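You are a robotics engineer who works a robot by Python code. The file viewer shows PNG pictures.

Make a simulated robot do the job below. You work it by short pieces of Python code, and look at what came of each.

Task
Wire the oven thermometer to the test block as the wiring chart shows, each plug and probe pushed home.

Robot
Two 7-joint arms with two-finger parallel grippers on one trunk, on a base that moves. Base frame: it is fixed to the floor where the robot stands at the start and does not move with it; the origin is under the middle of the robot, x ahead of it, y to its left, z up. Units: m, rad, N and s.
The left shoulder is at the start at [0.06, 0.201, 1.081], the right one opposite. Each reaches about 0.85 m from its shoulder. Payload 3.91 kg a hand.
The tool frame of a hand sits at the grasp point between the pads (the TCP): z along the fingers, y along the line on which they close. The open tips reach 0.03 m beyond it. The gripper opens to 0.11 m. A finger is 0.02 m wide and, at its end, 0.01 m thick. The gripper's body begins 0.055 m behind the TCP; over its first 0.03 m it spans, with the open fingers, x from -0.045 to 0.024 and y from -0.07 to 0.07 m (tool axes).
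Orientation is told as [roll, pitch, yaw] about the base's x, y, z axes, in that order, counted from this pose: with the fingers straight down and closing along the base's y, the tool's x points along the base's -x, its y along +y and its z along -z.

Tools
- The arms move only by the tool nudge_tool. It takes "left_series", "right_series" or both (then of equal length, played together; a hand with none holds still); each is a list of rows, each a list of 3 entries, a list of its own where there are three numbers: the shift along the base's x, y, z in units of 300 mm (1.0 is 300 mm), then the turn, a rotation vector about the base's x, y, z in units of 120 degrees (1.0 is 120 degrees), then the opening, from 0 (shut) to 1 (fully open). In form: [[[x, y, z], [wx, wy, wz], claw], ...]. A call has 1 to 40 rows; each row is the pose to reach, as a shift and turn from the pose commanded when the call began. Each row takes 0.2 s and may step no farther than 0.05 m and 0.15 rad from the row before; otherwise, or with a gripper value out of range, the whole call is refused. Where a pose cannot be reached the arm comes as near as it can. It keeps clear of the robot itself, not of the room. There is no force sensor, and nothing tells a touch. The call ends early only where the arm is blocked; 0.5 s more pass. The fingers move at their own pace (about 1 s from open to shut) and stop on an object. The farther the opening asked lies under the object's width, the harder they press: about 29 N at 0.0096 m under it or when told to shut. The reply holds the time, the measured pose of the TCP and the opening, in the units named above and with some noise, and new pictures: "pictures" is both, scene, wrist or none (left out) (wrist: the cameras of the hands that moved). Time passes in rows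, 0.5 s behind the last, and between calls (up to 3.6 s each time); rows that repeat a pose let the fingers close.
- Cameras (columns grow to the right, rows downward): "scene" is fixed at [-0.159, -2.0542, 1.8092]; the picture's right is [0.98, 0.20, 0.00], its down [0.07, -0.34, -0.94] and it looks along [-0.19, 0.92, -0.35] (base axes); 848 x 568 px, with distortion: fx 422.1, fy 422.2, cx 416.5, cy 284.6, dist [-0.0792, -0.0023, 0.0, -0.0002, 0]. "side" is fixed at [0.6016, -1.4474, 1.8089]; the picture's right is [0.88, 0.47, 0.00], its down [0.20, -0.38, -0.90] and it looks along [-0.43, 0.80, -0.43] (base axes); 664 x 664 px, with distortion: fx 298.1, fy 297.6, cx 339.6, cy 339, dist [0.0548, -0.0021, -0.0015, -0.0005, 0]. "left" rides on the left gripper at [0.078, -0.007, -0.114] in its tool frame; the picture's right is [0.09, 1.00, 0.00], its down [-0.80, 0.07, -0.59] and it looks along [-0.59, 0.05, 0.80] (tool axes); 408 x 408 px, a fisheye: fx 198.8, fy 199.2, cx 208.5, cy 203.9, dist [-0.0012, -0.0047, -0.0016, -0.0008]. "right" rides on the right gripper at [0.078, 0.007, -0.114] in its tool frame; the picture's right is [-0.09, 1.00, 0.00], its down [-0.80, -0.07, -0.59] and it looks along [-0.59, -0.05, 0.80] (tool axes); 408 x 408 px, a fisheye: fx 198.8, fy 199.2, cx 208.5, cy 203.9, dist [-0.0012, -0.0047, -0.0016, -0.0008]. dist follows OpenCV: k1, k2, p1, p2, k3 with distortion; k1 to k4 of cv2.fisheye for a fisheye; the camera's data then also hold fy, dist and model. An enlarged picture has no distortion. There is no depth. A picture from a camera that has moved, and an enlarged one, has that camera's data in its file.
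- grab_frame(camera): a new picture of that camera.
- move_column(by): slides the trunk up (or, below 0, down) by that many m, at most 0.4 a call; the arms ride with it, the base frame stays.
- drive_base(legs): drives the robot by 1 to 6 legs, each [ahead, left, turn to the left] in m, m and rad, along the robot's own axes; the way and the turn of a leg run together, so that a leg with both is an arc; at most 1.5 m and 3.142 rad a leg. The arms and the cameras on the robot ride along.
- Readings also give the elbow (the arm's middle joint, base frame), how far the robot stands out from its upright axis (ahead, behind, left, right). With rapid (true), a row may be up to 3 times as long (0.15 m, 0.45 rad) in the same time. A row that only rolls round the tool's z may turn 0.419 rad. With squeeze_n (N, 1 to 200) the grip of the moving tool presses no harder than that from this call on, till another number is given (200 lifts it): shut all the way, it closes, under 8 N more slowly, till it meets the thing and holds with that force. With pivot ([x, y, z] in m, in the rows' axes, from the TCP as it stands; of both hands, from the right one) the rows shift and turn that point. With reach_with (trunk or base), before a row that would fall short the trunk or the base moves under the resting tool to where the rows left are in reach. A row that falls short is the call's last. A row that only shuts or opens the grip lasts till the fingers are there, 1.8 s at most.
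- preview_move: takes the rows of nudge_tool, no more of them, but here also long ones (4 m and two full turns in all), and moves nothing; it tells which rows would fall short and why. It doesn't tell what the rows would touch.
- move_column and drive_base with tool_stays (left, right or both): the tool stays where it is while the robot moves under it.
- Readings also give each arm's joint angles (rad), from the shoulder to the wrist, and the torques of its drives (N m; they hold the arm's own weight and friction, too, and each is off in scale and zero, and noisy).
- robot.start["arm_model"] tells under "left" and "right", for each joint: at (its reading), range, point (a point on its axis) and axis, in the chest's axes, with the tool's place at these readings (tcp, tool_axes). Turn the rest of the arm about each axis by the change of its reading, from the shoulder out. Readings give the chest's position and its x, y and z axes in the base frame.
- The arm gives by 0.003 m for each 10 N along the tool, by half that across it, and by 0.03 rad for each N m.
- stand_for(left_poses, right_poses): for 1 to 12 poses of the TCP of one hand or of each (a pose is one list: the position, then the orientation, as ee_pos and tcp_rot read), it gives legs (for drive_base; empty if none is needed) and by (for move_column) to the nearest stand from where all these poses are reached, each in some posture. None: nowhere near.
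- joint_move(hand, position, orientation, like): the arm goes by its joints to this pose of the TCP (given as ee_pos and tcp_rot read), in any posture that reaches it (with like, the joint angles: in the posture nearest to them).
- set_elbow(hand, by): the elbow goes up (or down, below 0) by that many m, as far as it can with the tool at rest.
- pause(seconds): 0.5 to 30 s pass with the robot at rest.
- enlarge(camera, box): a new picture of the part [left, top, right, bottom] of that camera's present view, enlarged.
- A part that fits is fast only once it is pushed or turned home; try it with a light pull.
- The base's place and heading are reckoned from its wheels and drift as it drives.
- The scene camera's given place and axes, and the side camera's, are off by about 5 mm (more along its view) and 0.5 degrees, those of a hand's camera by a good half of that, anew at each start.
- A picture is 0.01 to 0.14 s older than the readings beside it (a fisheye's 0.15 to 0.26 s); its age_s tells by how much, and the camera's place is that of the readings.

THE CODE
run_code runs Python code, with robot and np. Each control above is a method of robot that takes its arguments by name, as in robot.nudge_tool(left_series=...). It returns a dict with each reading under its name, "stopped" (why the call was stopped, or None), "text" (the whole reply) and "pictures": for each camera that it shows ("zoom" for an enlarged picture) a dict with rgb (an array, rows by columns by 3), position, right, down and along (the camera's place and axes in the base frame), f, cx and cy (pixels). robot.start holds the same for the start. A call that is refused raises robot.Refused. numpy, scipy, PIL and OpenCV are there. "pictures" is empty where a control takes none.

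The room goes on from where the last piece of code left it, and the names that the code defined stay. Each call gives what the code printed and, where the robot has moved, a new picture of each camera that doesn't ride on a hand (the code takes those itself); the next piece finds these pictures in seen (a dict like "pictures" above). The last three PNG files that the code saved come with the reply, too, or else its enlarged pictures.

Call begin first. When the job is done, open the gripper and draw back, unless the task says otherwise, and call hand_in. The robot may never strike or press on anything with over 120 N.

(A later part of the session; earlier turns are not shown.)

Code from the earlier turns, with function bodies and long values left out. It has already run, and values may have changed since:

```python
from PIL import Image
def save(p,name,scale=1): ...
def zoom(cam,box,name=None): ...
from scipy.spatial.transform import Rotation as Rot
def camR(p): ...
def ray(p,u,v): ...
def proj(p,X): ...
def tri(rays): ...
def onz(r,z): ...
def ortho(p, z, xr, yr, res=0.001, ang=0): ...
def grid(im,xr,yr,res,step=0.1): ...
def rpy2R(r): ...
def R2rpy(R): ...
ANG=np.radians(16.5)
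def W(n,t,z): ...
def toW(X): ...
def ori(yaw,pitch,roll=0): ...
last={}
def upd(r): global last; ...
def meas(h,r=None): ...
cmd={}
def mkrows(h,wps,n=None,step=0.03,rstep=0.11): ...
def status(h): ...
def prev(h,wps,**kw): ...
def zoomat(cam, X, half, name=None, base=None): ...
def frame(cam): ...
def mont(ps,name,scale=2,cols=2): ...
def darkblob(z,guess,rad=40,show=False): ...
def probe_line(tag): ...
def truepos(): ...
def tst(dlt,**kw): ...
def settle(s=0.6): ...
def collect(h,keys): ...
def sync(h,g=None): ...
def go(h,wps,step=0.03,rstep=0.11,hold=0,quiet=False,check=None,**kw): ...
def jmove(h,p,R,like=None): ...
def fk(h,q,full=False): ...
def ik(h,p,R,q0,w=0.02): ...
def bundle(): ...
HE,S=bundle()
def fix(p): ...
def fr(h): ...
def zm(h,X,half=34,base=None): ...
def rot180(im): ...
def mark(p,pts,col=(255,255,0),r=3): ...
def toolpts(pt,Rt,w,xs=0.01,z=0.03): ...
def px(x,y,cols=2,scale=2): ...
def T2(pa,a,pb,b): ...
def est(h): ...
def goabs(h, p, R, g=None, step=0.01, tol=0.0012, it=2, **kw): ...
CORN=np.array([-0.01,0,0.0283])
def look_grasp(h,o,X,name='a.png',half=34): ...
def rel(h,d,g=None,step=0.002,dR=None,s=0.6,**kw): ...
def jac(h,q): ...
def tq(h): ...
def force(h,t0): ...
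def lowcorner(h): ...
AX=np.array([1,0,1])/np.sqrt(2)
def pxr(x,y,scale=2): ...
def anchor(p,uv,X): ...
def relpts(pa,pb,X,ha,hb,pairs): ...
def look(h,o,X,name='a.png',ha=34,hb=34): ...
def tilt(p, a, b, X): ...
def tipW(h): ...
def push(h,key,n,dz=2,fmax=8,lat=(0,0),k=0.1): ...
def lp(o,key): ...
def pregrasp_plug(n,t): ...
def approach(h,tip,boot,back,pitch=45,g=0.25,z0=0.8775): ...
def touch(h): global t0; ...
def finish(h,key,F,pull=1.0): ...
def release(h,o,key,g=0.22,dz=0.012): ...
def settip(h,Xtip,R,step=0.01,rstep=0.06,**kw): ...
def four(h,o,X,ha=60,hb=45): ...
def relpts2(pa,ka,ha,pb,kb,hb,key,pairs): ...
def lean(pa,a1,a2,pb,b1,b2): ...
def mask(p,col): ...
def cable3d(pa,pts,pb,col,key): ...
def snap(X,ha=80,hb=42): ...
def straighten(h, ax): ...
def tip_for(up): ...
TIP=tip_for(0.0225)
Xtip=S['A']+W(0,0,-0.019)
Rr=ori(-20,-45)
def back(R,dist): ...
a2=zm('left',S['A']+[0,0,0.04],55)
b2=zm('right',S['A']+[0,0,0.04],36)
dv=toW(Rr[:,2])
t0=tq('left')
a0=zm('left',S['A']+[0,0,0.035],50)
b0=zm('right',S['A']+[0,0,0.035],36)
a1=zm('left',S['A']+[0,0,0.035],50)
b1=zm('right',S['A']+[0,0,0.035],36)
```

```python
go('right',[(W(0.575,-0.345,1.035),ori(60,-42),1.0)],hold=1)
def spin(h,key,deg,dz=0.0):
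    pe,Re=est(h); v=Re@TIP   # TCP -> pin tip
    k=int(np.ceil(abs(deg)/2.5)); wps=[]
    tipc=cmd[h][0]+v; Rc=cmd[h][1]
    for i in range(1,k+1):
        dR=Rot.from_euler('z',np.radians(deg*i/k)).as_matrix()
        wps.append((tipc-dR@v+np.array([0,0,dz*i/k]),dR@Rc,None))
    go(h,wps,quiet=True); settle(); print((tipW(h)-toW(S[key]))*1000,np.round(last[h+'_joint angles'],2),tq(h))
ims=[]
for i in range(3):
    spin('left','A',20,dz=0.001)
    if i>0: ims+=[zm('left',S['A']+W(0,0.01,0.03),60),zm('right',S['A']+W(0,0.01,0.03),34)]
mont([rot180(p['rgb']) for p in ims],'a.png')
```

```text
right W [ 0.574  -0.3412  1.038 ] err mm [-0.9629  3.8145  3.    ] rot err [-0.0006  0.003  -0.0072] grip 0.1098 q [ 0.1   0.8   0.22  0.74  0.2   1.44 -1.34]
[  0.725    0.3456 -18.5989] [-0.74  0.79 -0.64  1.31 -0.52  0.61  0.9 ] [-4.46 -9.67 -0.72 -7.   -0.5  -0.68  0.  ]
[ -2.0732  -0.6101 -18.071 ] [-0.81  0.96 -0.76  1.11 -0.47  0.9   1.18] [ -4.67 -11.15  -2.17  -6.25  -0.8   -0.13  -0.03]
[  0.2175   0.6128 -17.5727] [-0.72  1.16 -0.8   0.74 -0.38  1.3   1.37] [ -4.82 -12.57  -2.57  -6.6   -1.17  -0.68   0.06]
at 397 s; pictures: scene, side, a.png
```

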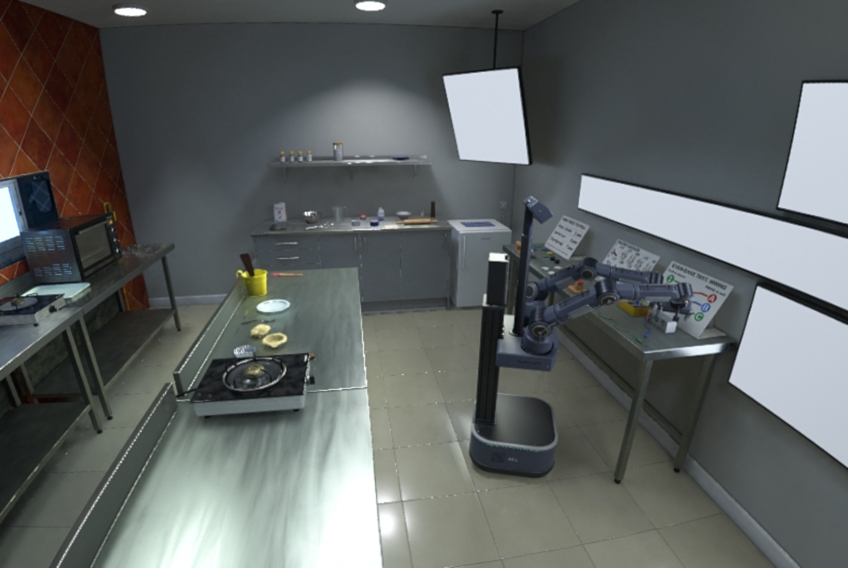

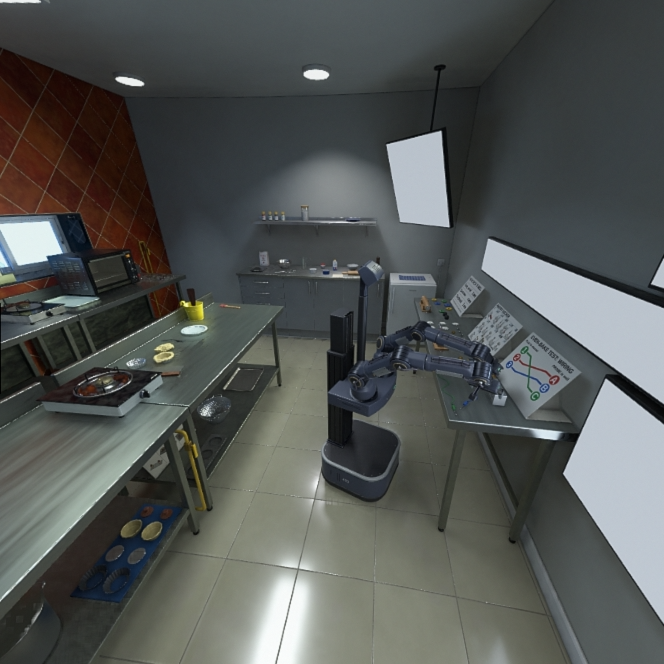

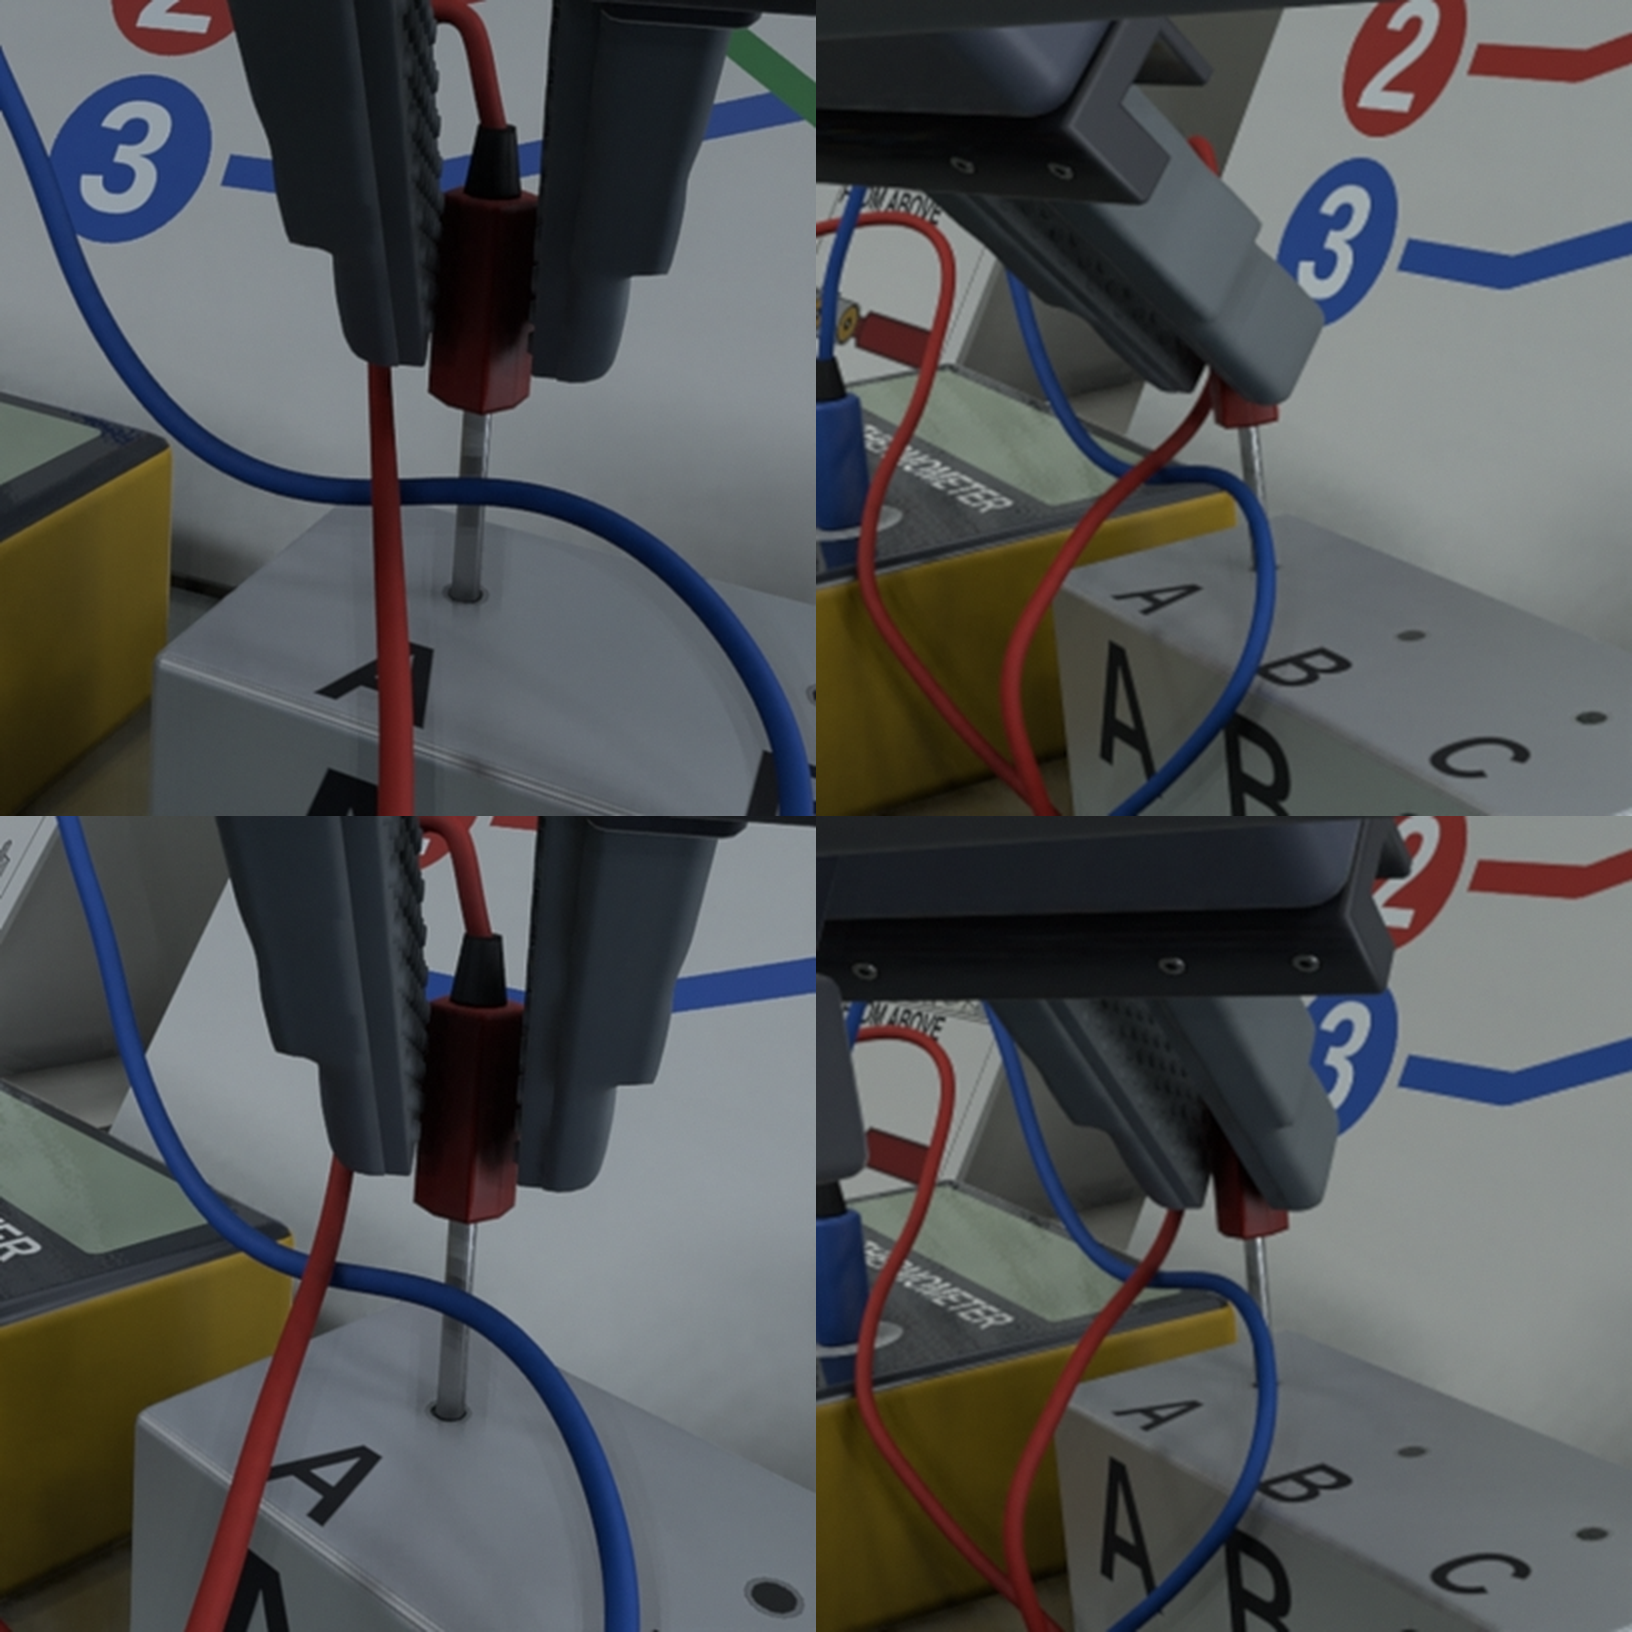

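```python
t0=tq('left')
F=push('left','A',4,dz=2.5,fmax=9,k=0.0)
rel('left',(0,0,0),g=0.16,hold=2); print('open',force('left',t0)); t0=tq('left')
rel('left',(0,0,0),g=0.0,hold=3); print('shut',force('left',t0),last['left_grip_width'])
F=push('left','A',4,dz=2.5,fmax=10,k=0.08)
go('right',[(W(0.615,-0.33,1.02),ori(64,-44),1.0)],hold=1); settle()
zl=zm('left',S['A']+W(0,0.005,0.015),45); zr=zm('right',S['A']+W(0,0.005,0.015),34)
mont([rot180(p['rgb']) for p in (zl,zr)],'a.png')
```

```text
[  0.1  -0.1 -20.1] F [-0.6 -1.4 -0.9] 0.0121
[ -0.3  -0.3 -22.4] F [-2.3 -0.1 -0.9] 0.0121
[  0.3   0.7 -23.6] F [-3.5  0.6 -0.8] 0.012
[  0.3   0.1 -27.6] F [-3.2  1.  -1.3] 0.012
open [-2.2  1.1  0.1]
shut [ 0.1 -0.  -0.2] 0.012
[ -0.6   0.6 -28.6] F [ 1.7 -0.1 -3.3] 0.012
[ -0.3   0.3 -28.7] F [-0.4  0.6 -4.5] 0.012
[ -1.2  -0.  -30. ] F [-0.9  0.7 -7.5] 0.012
[  0.5   0.2 -34.8] F [ 0.8  0.1 -4.9] 0.012
right W [ 0.6176 -0.3294  1.0197] err mm [ 2.5869  0.6324 -0.3   ] rot err [ 0.0016  0.0032 -0.0045] grip 0.1098 q [ 0.04  1.04  0.23  0.37  0.2   1.59 -1.35]
at 413 s; pictures: scene, side, a.png
```

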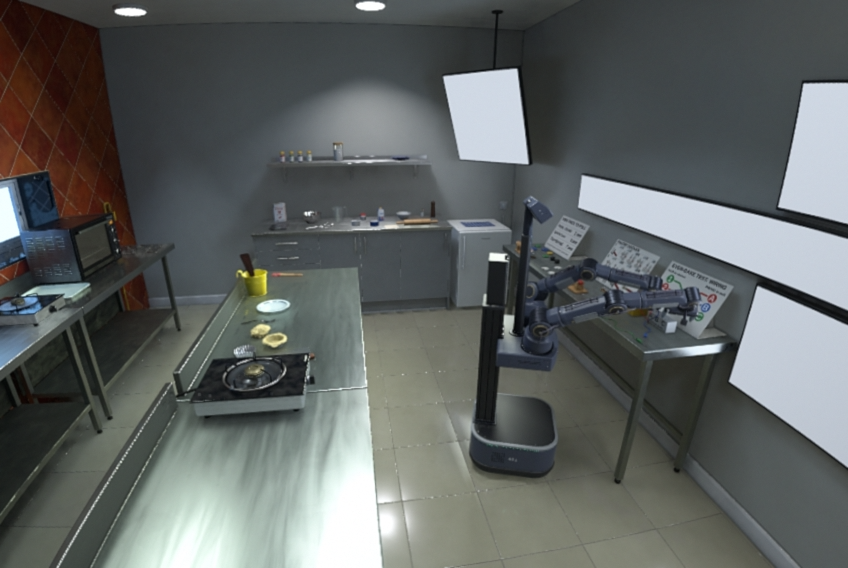

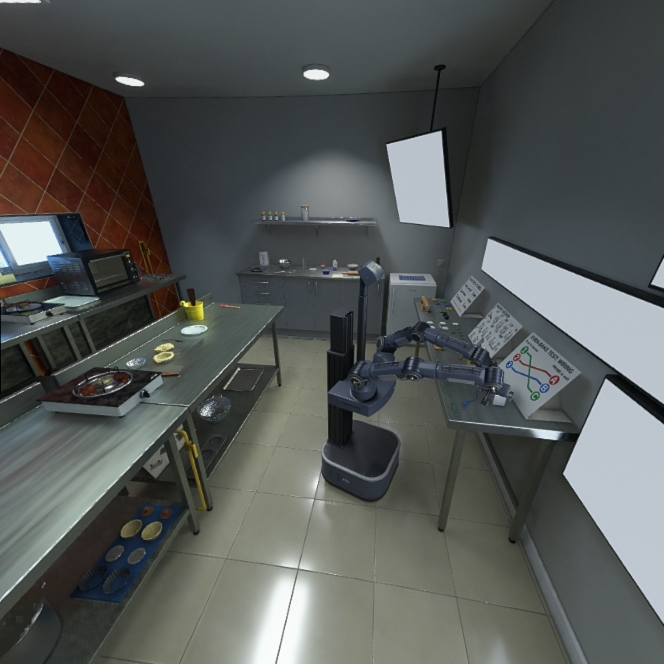

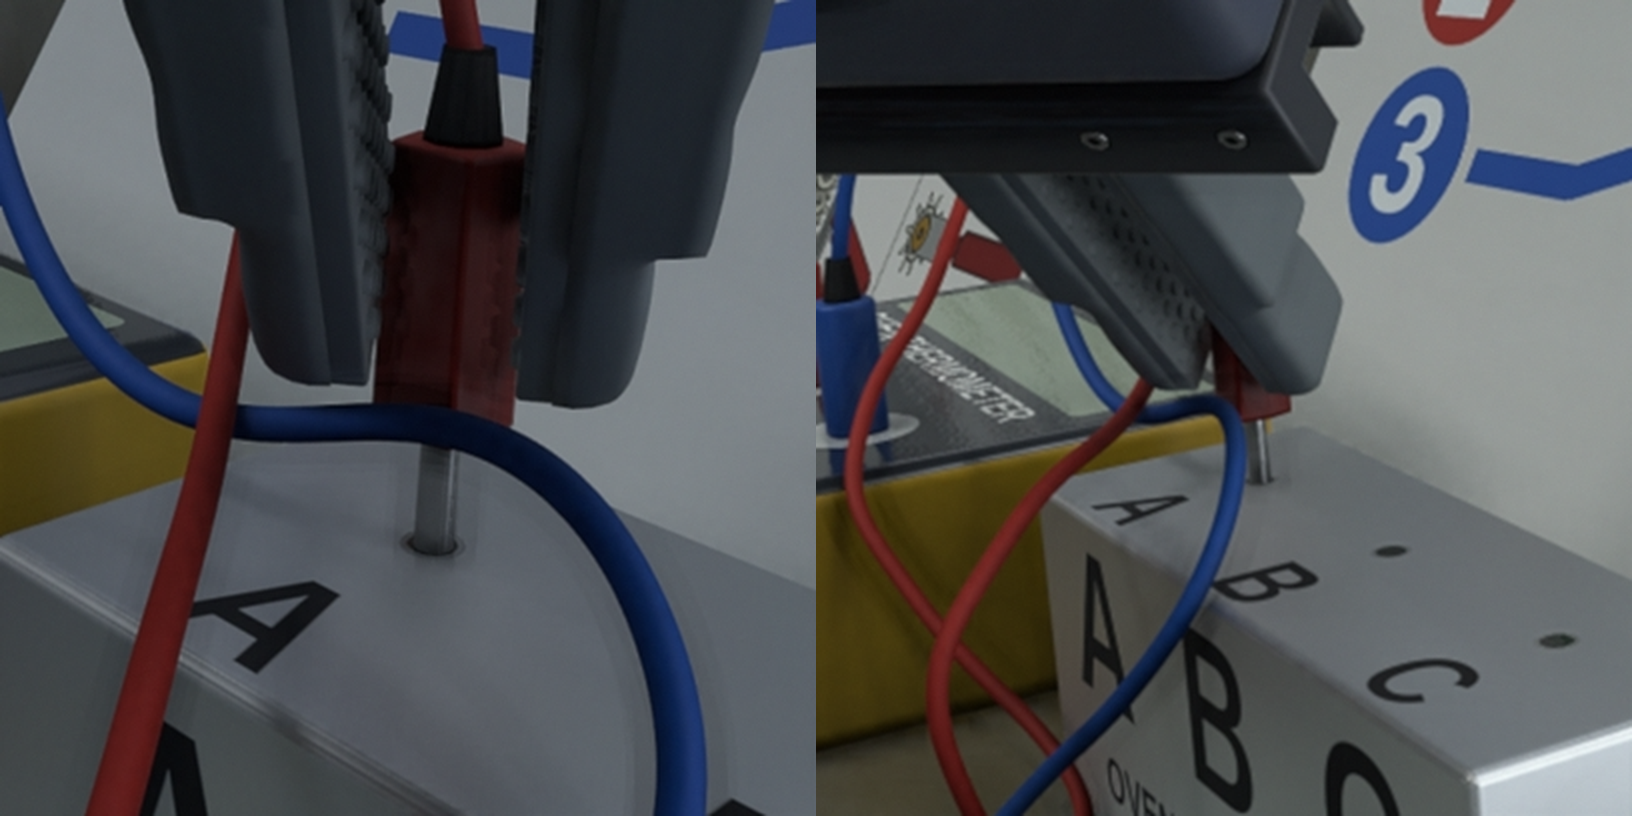

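```python
F=push('left','A',14,dz=1.8,fmax=15,k=0.08)
zl=zm('left',S['A']+W(0,0.0,0.012),36); zr=zm('right',S['A']+W(0,0.005,0.015),34)
mont([rot180(p['rgb']) for p in (zl,zr)],'a.png')
```

```text
[ -0.2   0.6 -37.9] F [ 1.1  0.3 -4.7] 0.012
[ -0.7   0.  -38.8] F [ 1.2  0.4 -4.5] 0.012
[  0.6   1.  -40.3] F [-0.9  1.1 -4.9] 0.012
[  0.6   0.4 -40.9] F [ 1.5 -0.7 -5.1] 0.012
[  0.3   0.4 -42.6] F [ 1.5 -1.  -5.1] 0.012
[  0.8   0.8 -45.3] F [-0.6 -0.2 -4.9] 0.012
[  0.6  -0.1 -46.2] F [-0.6 -0.3 -5.1] 0.012
[  1.1   0.8 -46.9] F [-0.9 -0.2 -5.3] 0.012
[  0.5   0.  -48.6] F [-1.3 -0.3 -7.2] 0.012
[  0.6   0.  -48.6] F [  0.8   0.2 -10.3] 0.012
[ -0.    0.4 -48.7] F [ -2.6   1.2 -12.8] 0.012
[  0.7   0.5 -49. ] F [  0.5  -1.4 -15.3] 0.012
at 426 s; pictures: scene, side, a.png
```

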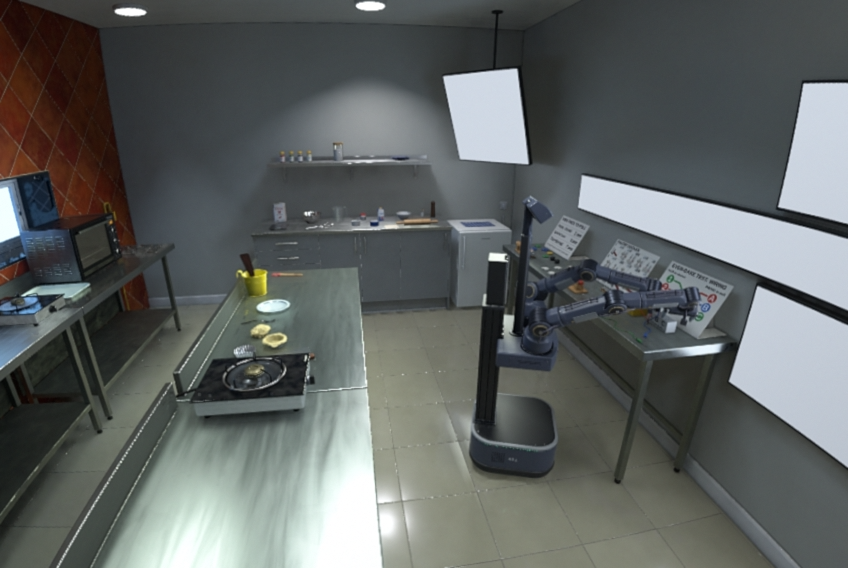

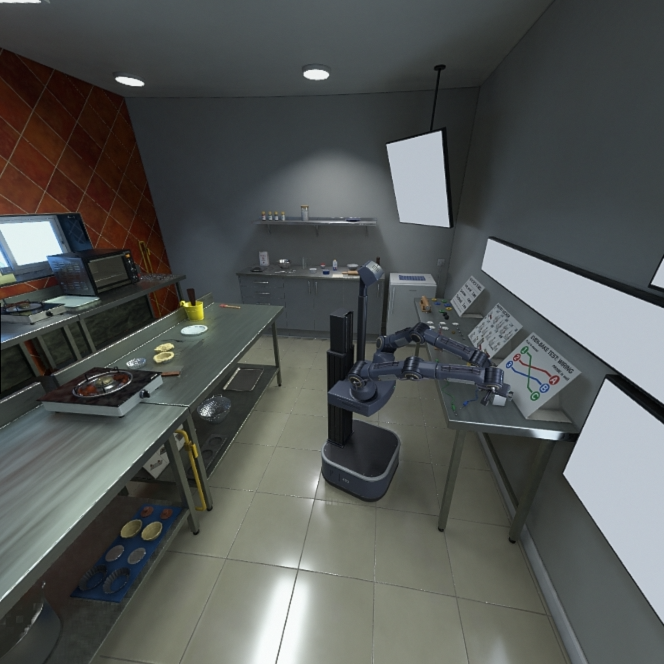

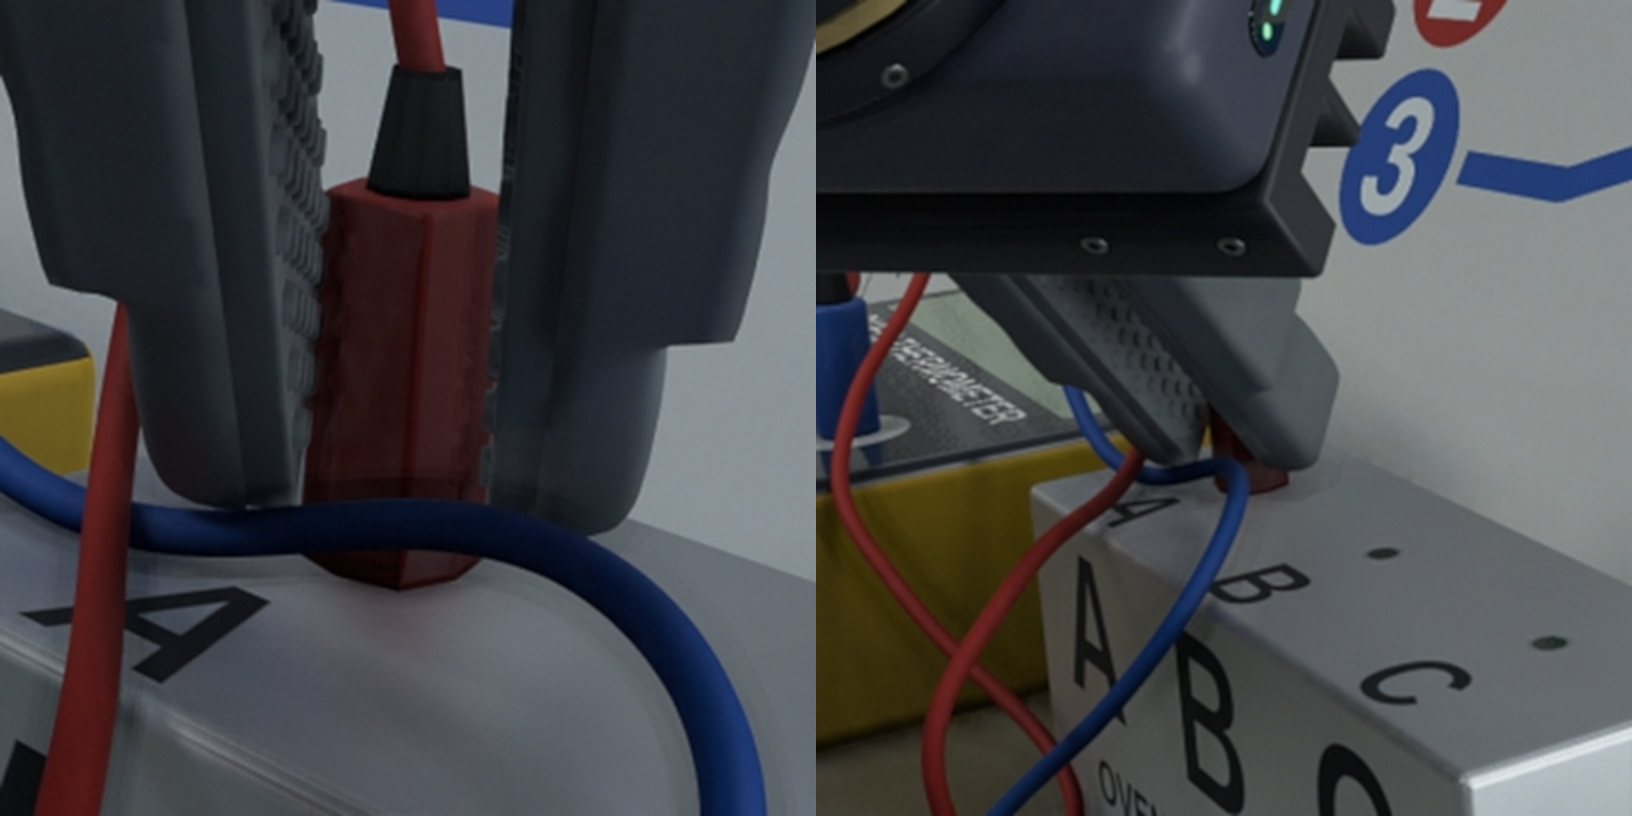

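```python
finish('left','A',F)
rel('left',(0,0,0),g=0.2,hold=2); print(force('left',t0))
dv=toW(cmd['left'][1][:,2]); rel('left',tuple(-dv*35),step=0.005)
a=zm('left',S['A']+[0,0,0.012]); b=zm('right',S['A']+[0,0,0.012])
rel('left',(-45,0,55),step=0.01)
f=fr('left'); g=fr('right')
mont([rot180(p['rgb']) for p in (f,g,a,b)],'a.png')
```

```text
up [  0.6   0.6 -49. ] [  0.9  -1.3 -12. ]
up [  0.7   1.  -48.7] [-2.1  1.4 -6.3]
up [  0.6   1.  -48.7] [-1.1 -0.1 -5.2]
up [  0.5   0.5 -48.5] [-3.8  2.3 -1.8]
up [ -0.1   0.4 -48.7] [-0.2  1.5 -1.2]
up [ -0.4   0.5 -48.3] [-2.5  2.9 -1.2]
up [ -0.5   0.5 -48.3] [-0.5  0.8  0.6]
up [ -0.3   0.9 -48.4] [-0.2  2.3  4. ]
[  0.3   1.1 -48.4] [ 2.7  0.4 -3.5]
[  0.3   1.  -48.4] [-0.9  0.1 -1.8]
[-0.2  0.1  0.5]
at 444 s; pictures: scene, side, a.png
```

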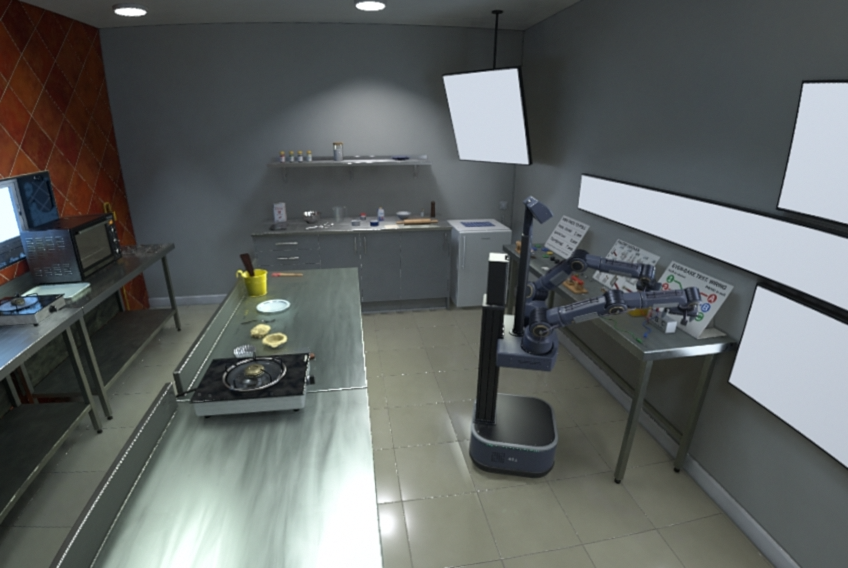

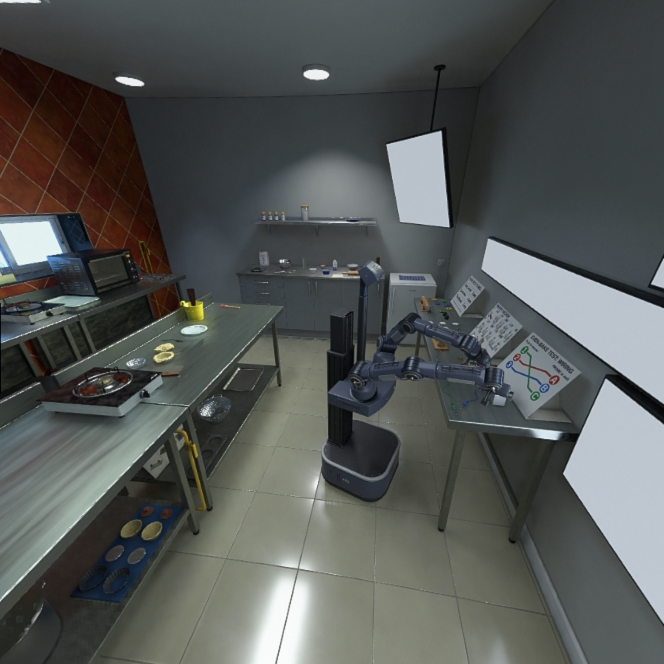

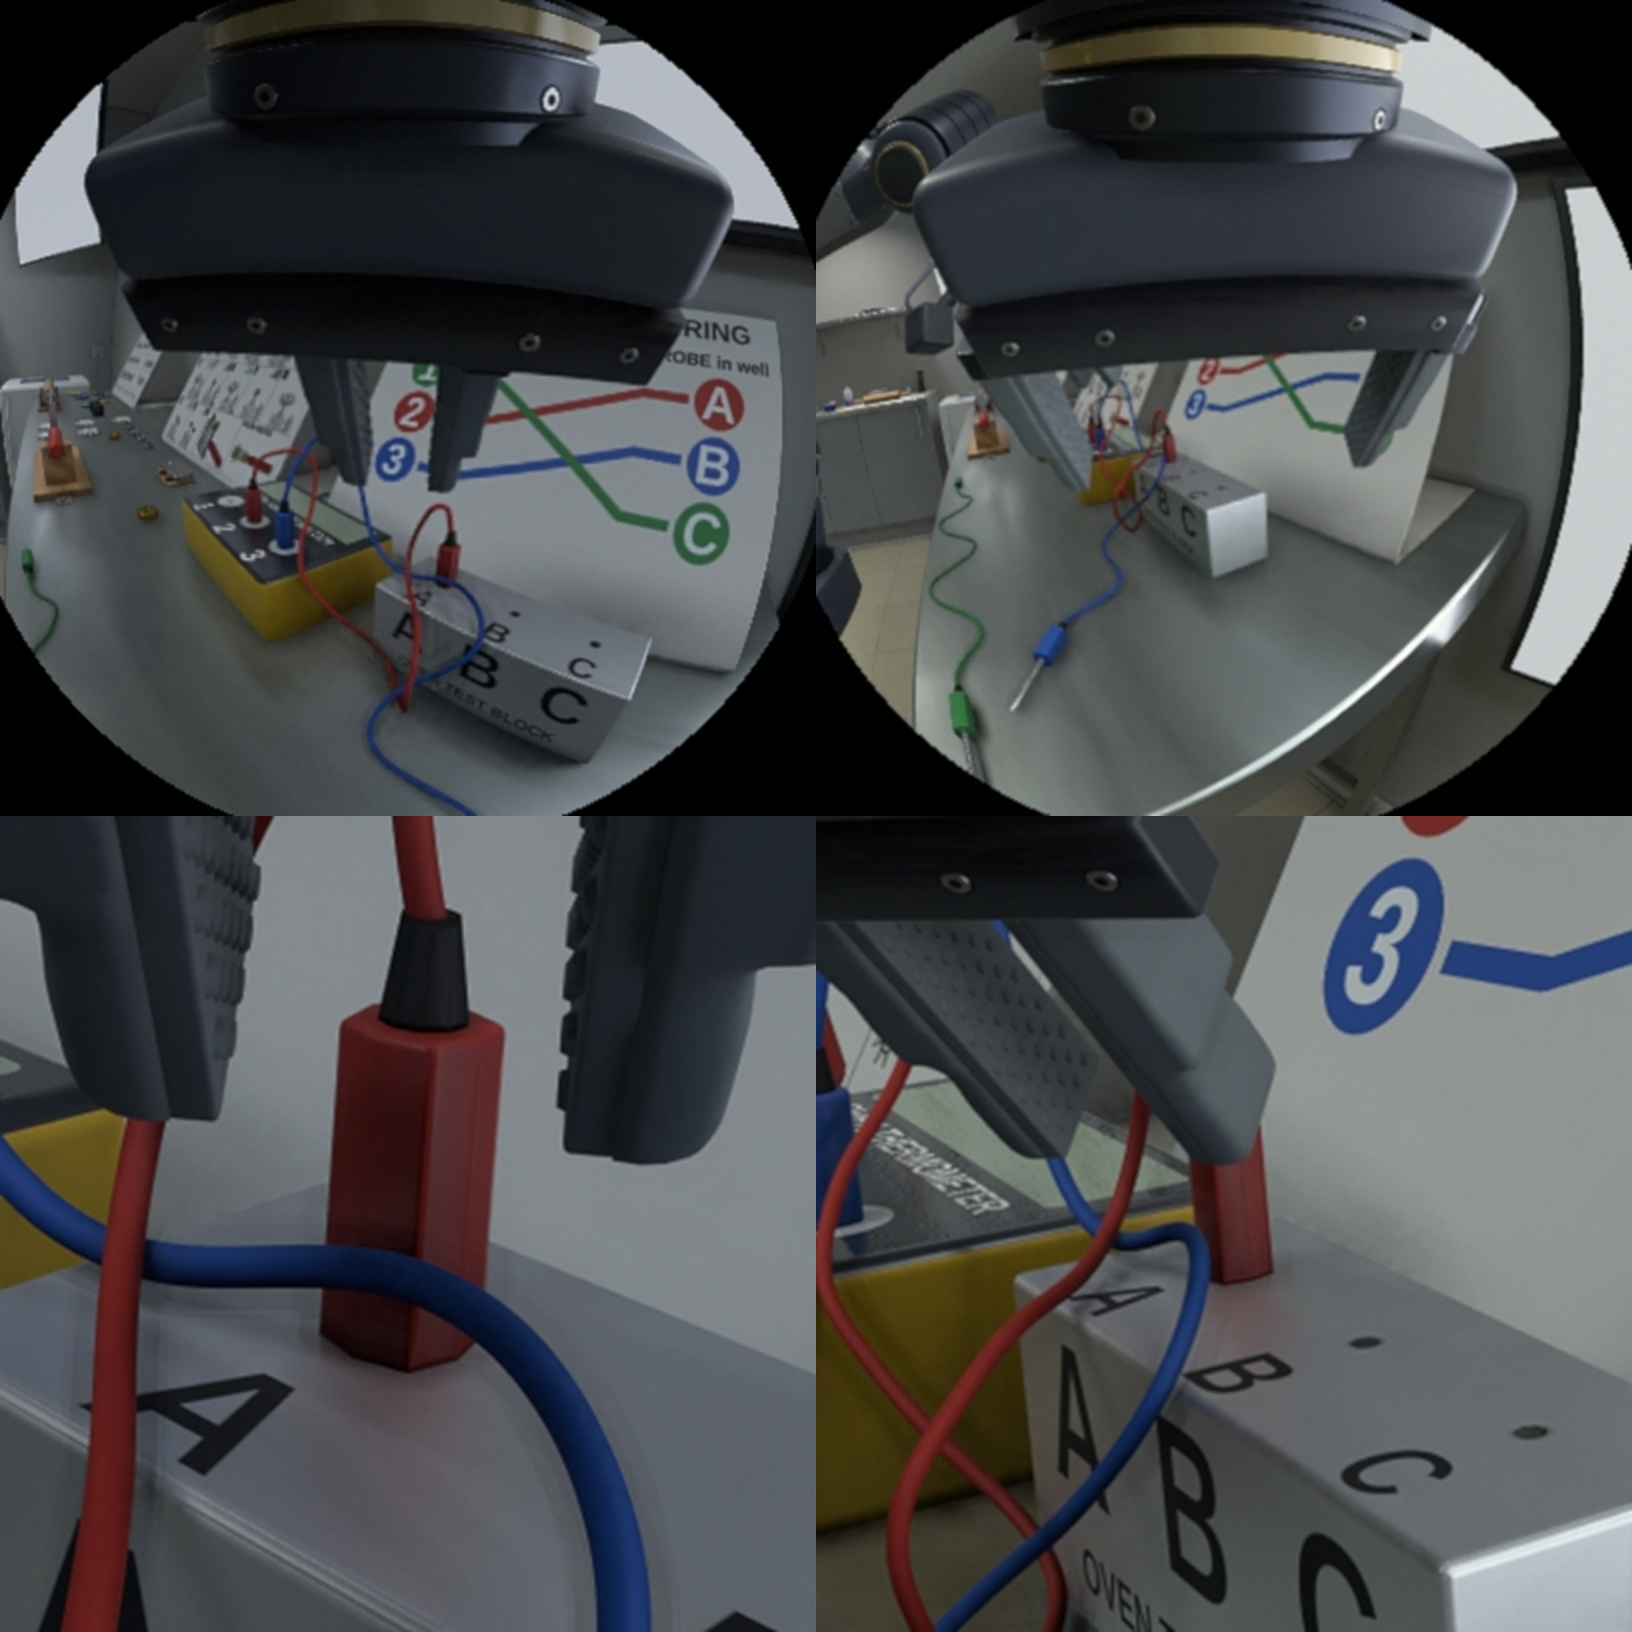

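```python
go('right',[(W(0.52,-0.39,1.06),ori(50,-35),1.0),(W(0.43,-0.37,1.0),ori(45,-28),1.0)])
go('left',[(W(0.55,-0.15,1.08),ori(70,5),0.3),(W(0.55,-0.18,1.03),ori(75,40),0.3)],hold=1); settle()
f=fr('left')
xr=(0.38,0.78); yr=(-0.42,0.10)
Image.fromarray(grid(ortho(fr('right'),0.877,xr,yr,0.0005,ANG),xr,yr,0.0005,0.05)).save('b.png')
X=W(0.52,-0.26,0.877)
zl=zm('left',X,46); zr=zm('right',X,44)
mont([zl,zr],'a.png')
```

```text
right W [ 0.4315 -0.3678  0.9999] err mm [ 1.5085  2.1988 -0.1   ] rot err [-0.0012  0.0012 -0.0024] grip 0.1098 q [ 0.15  0.32  0.1   1.49  0.07  1.11 -1.19]
left W [ 0.5509 -0.1796  1.0295] err mm [ 0.8893  0.4448 -0.5   ] rot err [ 0.0013 -0.0035  0.0006] grip 0.0336 q [-0.48  0.78 -0.37  1.02  0.61  1.32  1.68]
at 451 s; pictures: scene, side, b.png, a.png
```

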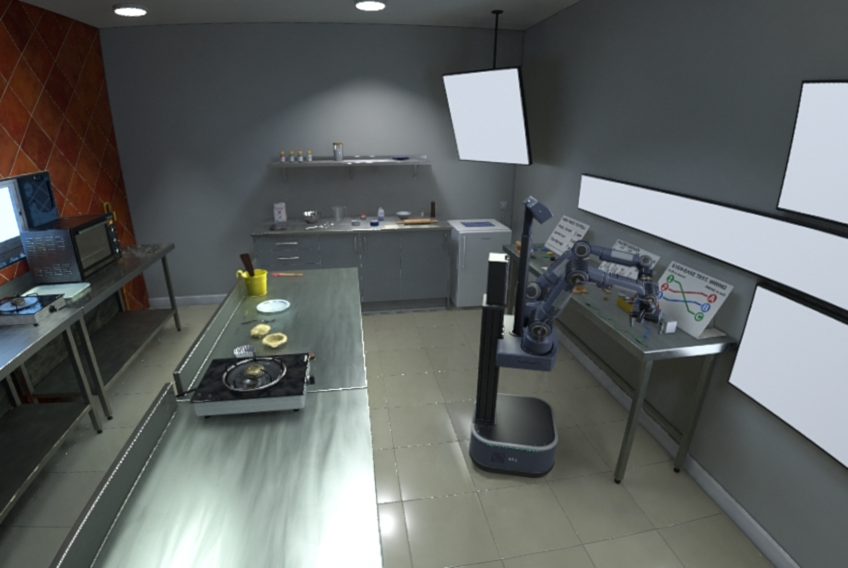

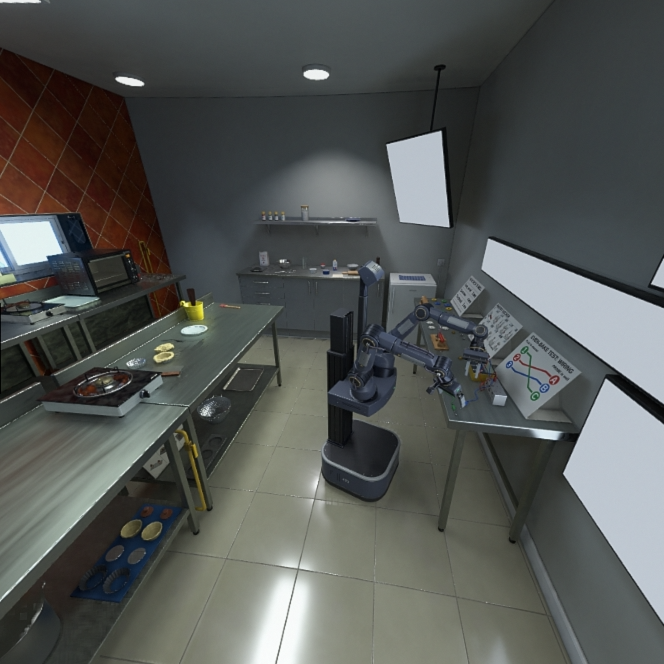

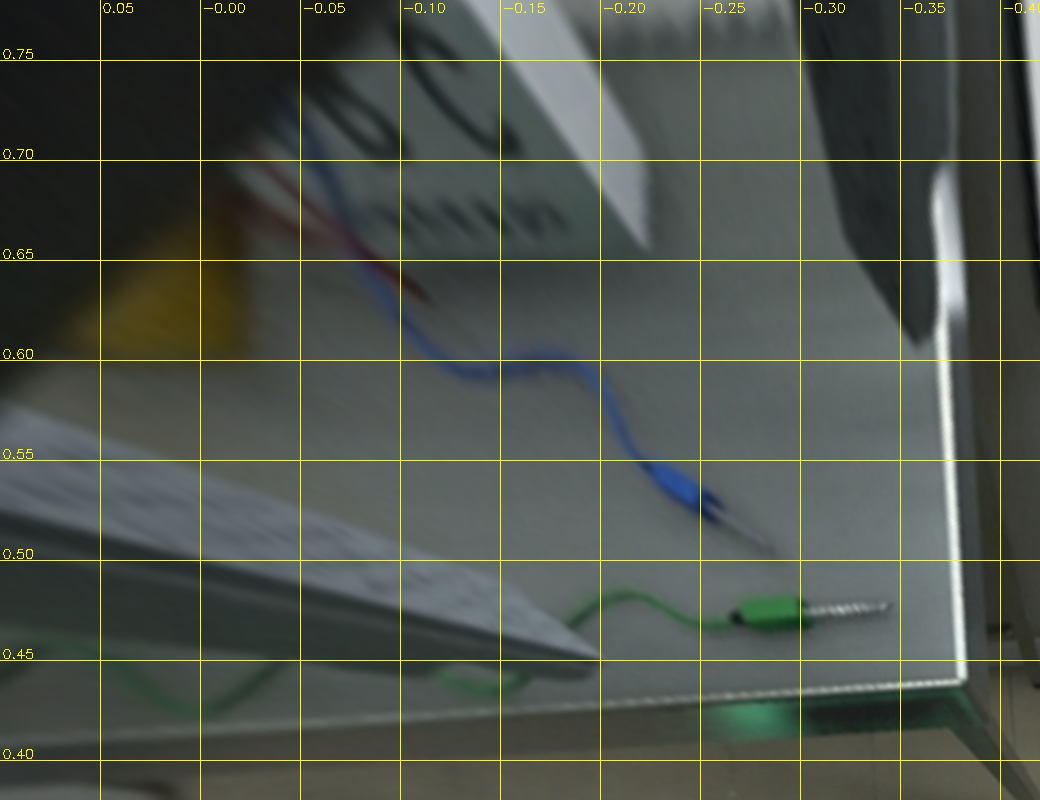

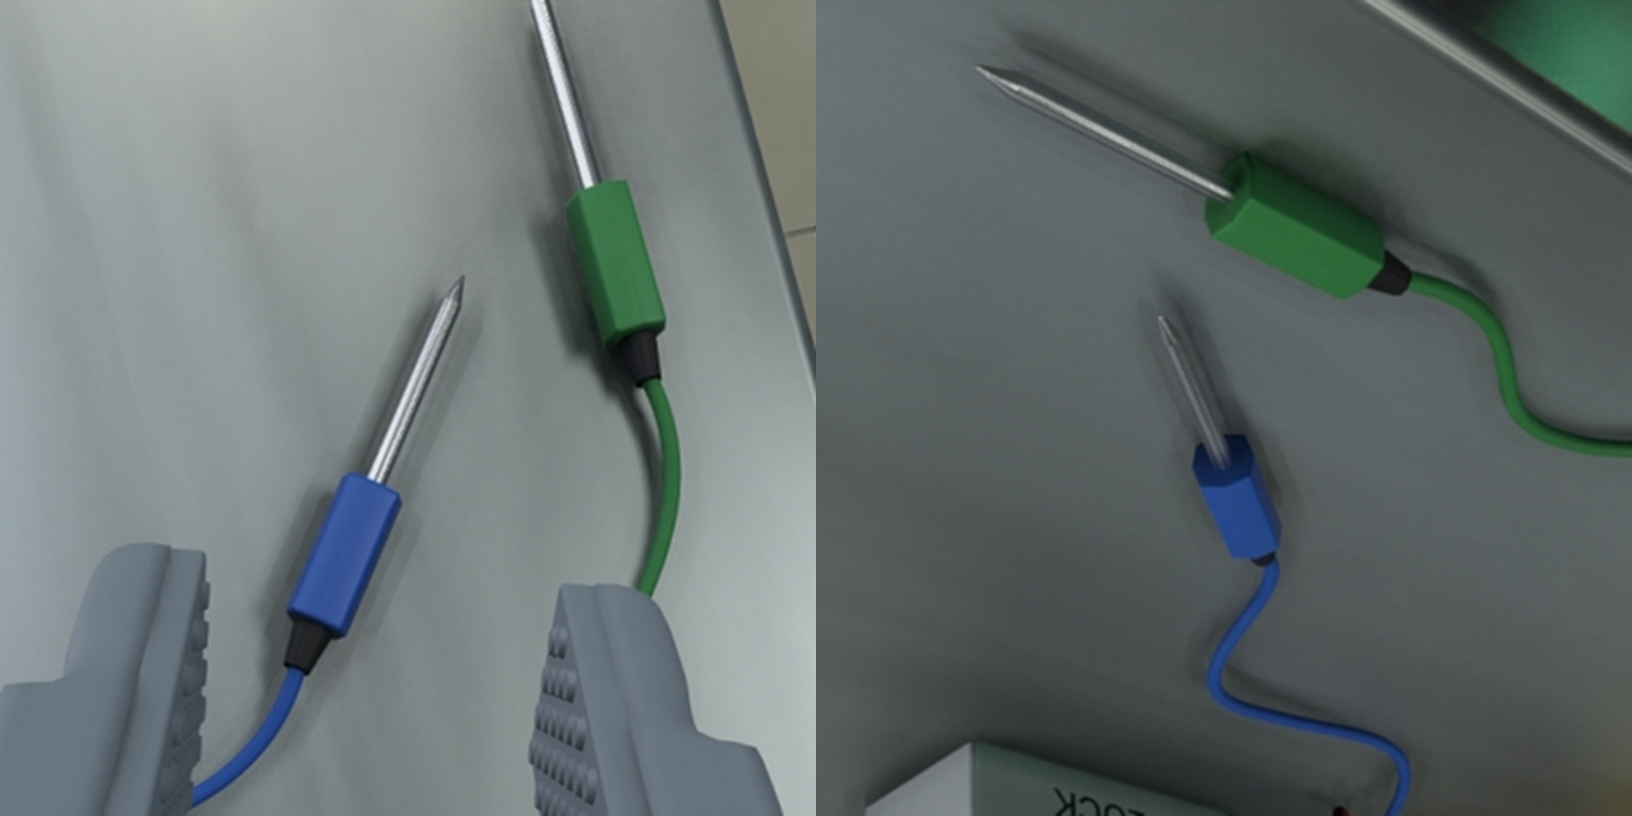

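```python
tip=T2(zl,(464,276),zr,(1160,316))
tipr=onz(ray(zl,*px(464,276)),0.8765); bootr=onz(ray(zl,*px(297,668)),0.8765); print(toW(tipr),toW(bootr))
d=tipr-bootr; d/=np.linalg.norm(d); dw=toW(d); yaw=np.degrees(np.arctan2(-dw[1],-dw[0])); print(yaw)
Rg=ori(yaw,35); c=tipr-d*0.061; c[2]=0.905
go('left',[(c-Rg@CORN+[0,0,0.03],Rg,0.25)],step=0.015)
goabs('left',c-Rg@CORN,Rg,0.25,it=1)
X=c+d*0.02; X[2]=0.877
zl=zm('left',X,50); zr=zm('right',X,40); g=fr('right')
mont([zl,zr],'a.png'); zoom('scene',[610,280,700,345],'b.png')
```

```text
[ 0.5027 -0.2904  0.8767] [0.1108 0.1108]
[ 0.5027 -0.2905  0.8765] [ 0.5478 -0.2222  0.8765]
56.567569338595156
left W [ 0.5399 -0.2322  0.9629] err mm [-0.8632  0.7073 -1.0178] rot err [ 0.0046  0.0018 -0.0021] grip 0.0275 q [-0.47  1.04 -0.3   0.76  0.54  1.48  1.52]
left at [ 0.5412 -0.2338  0.9339] err mm [ 0.5 -0.9  0. ] rot [ 0.002  0.003 -0.002] grip 0.0275
at 454 s; pictures: scene, side, a.png, b.png
```

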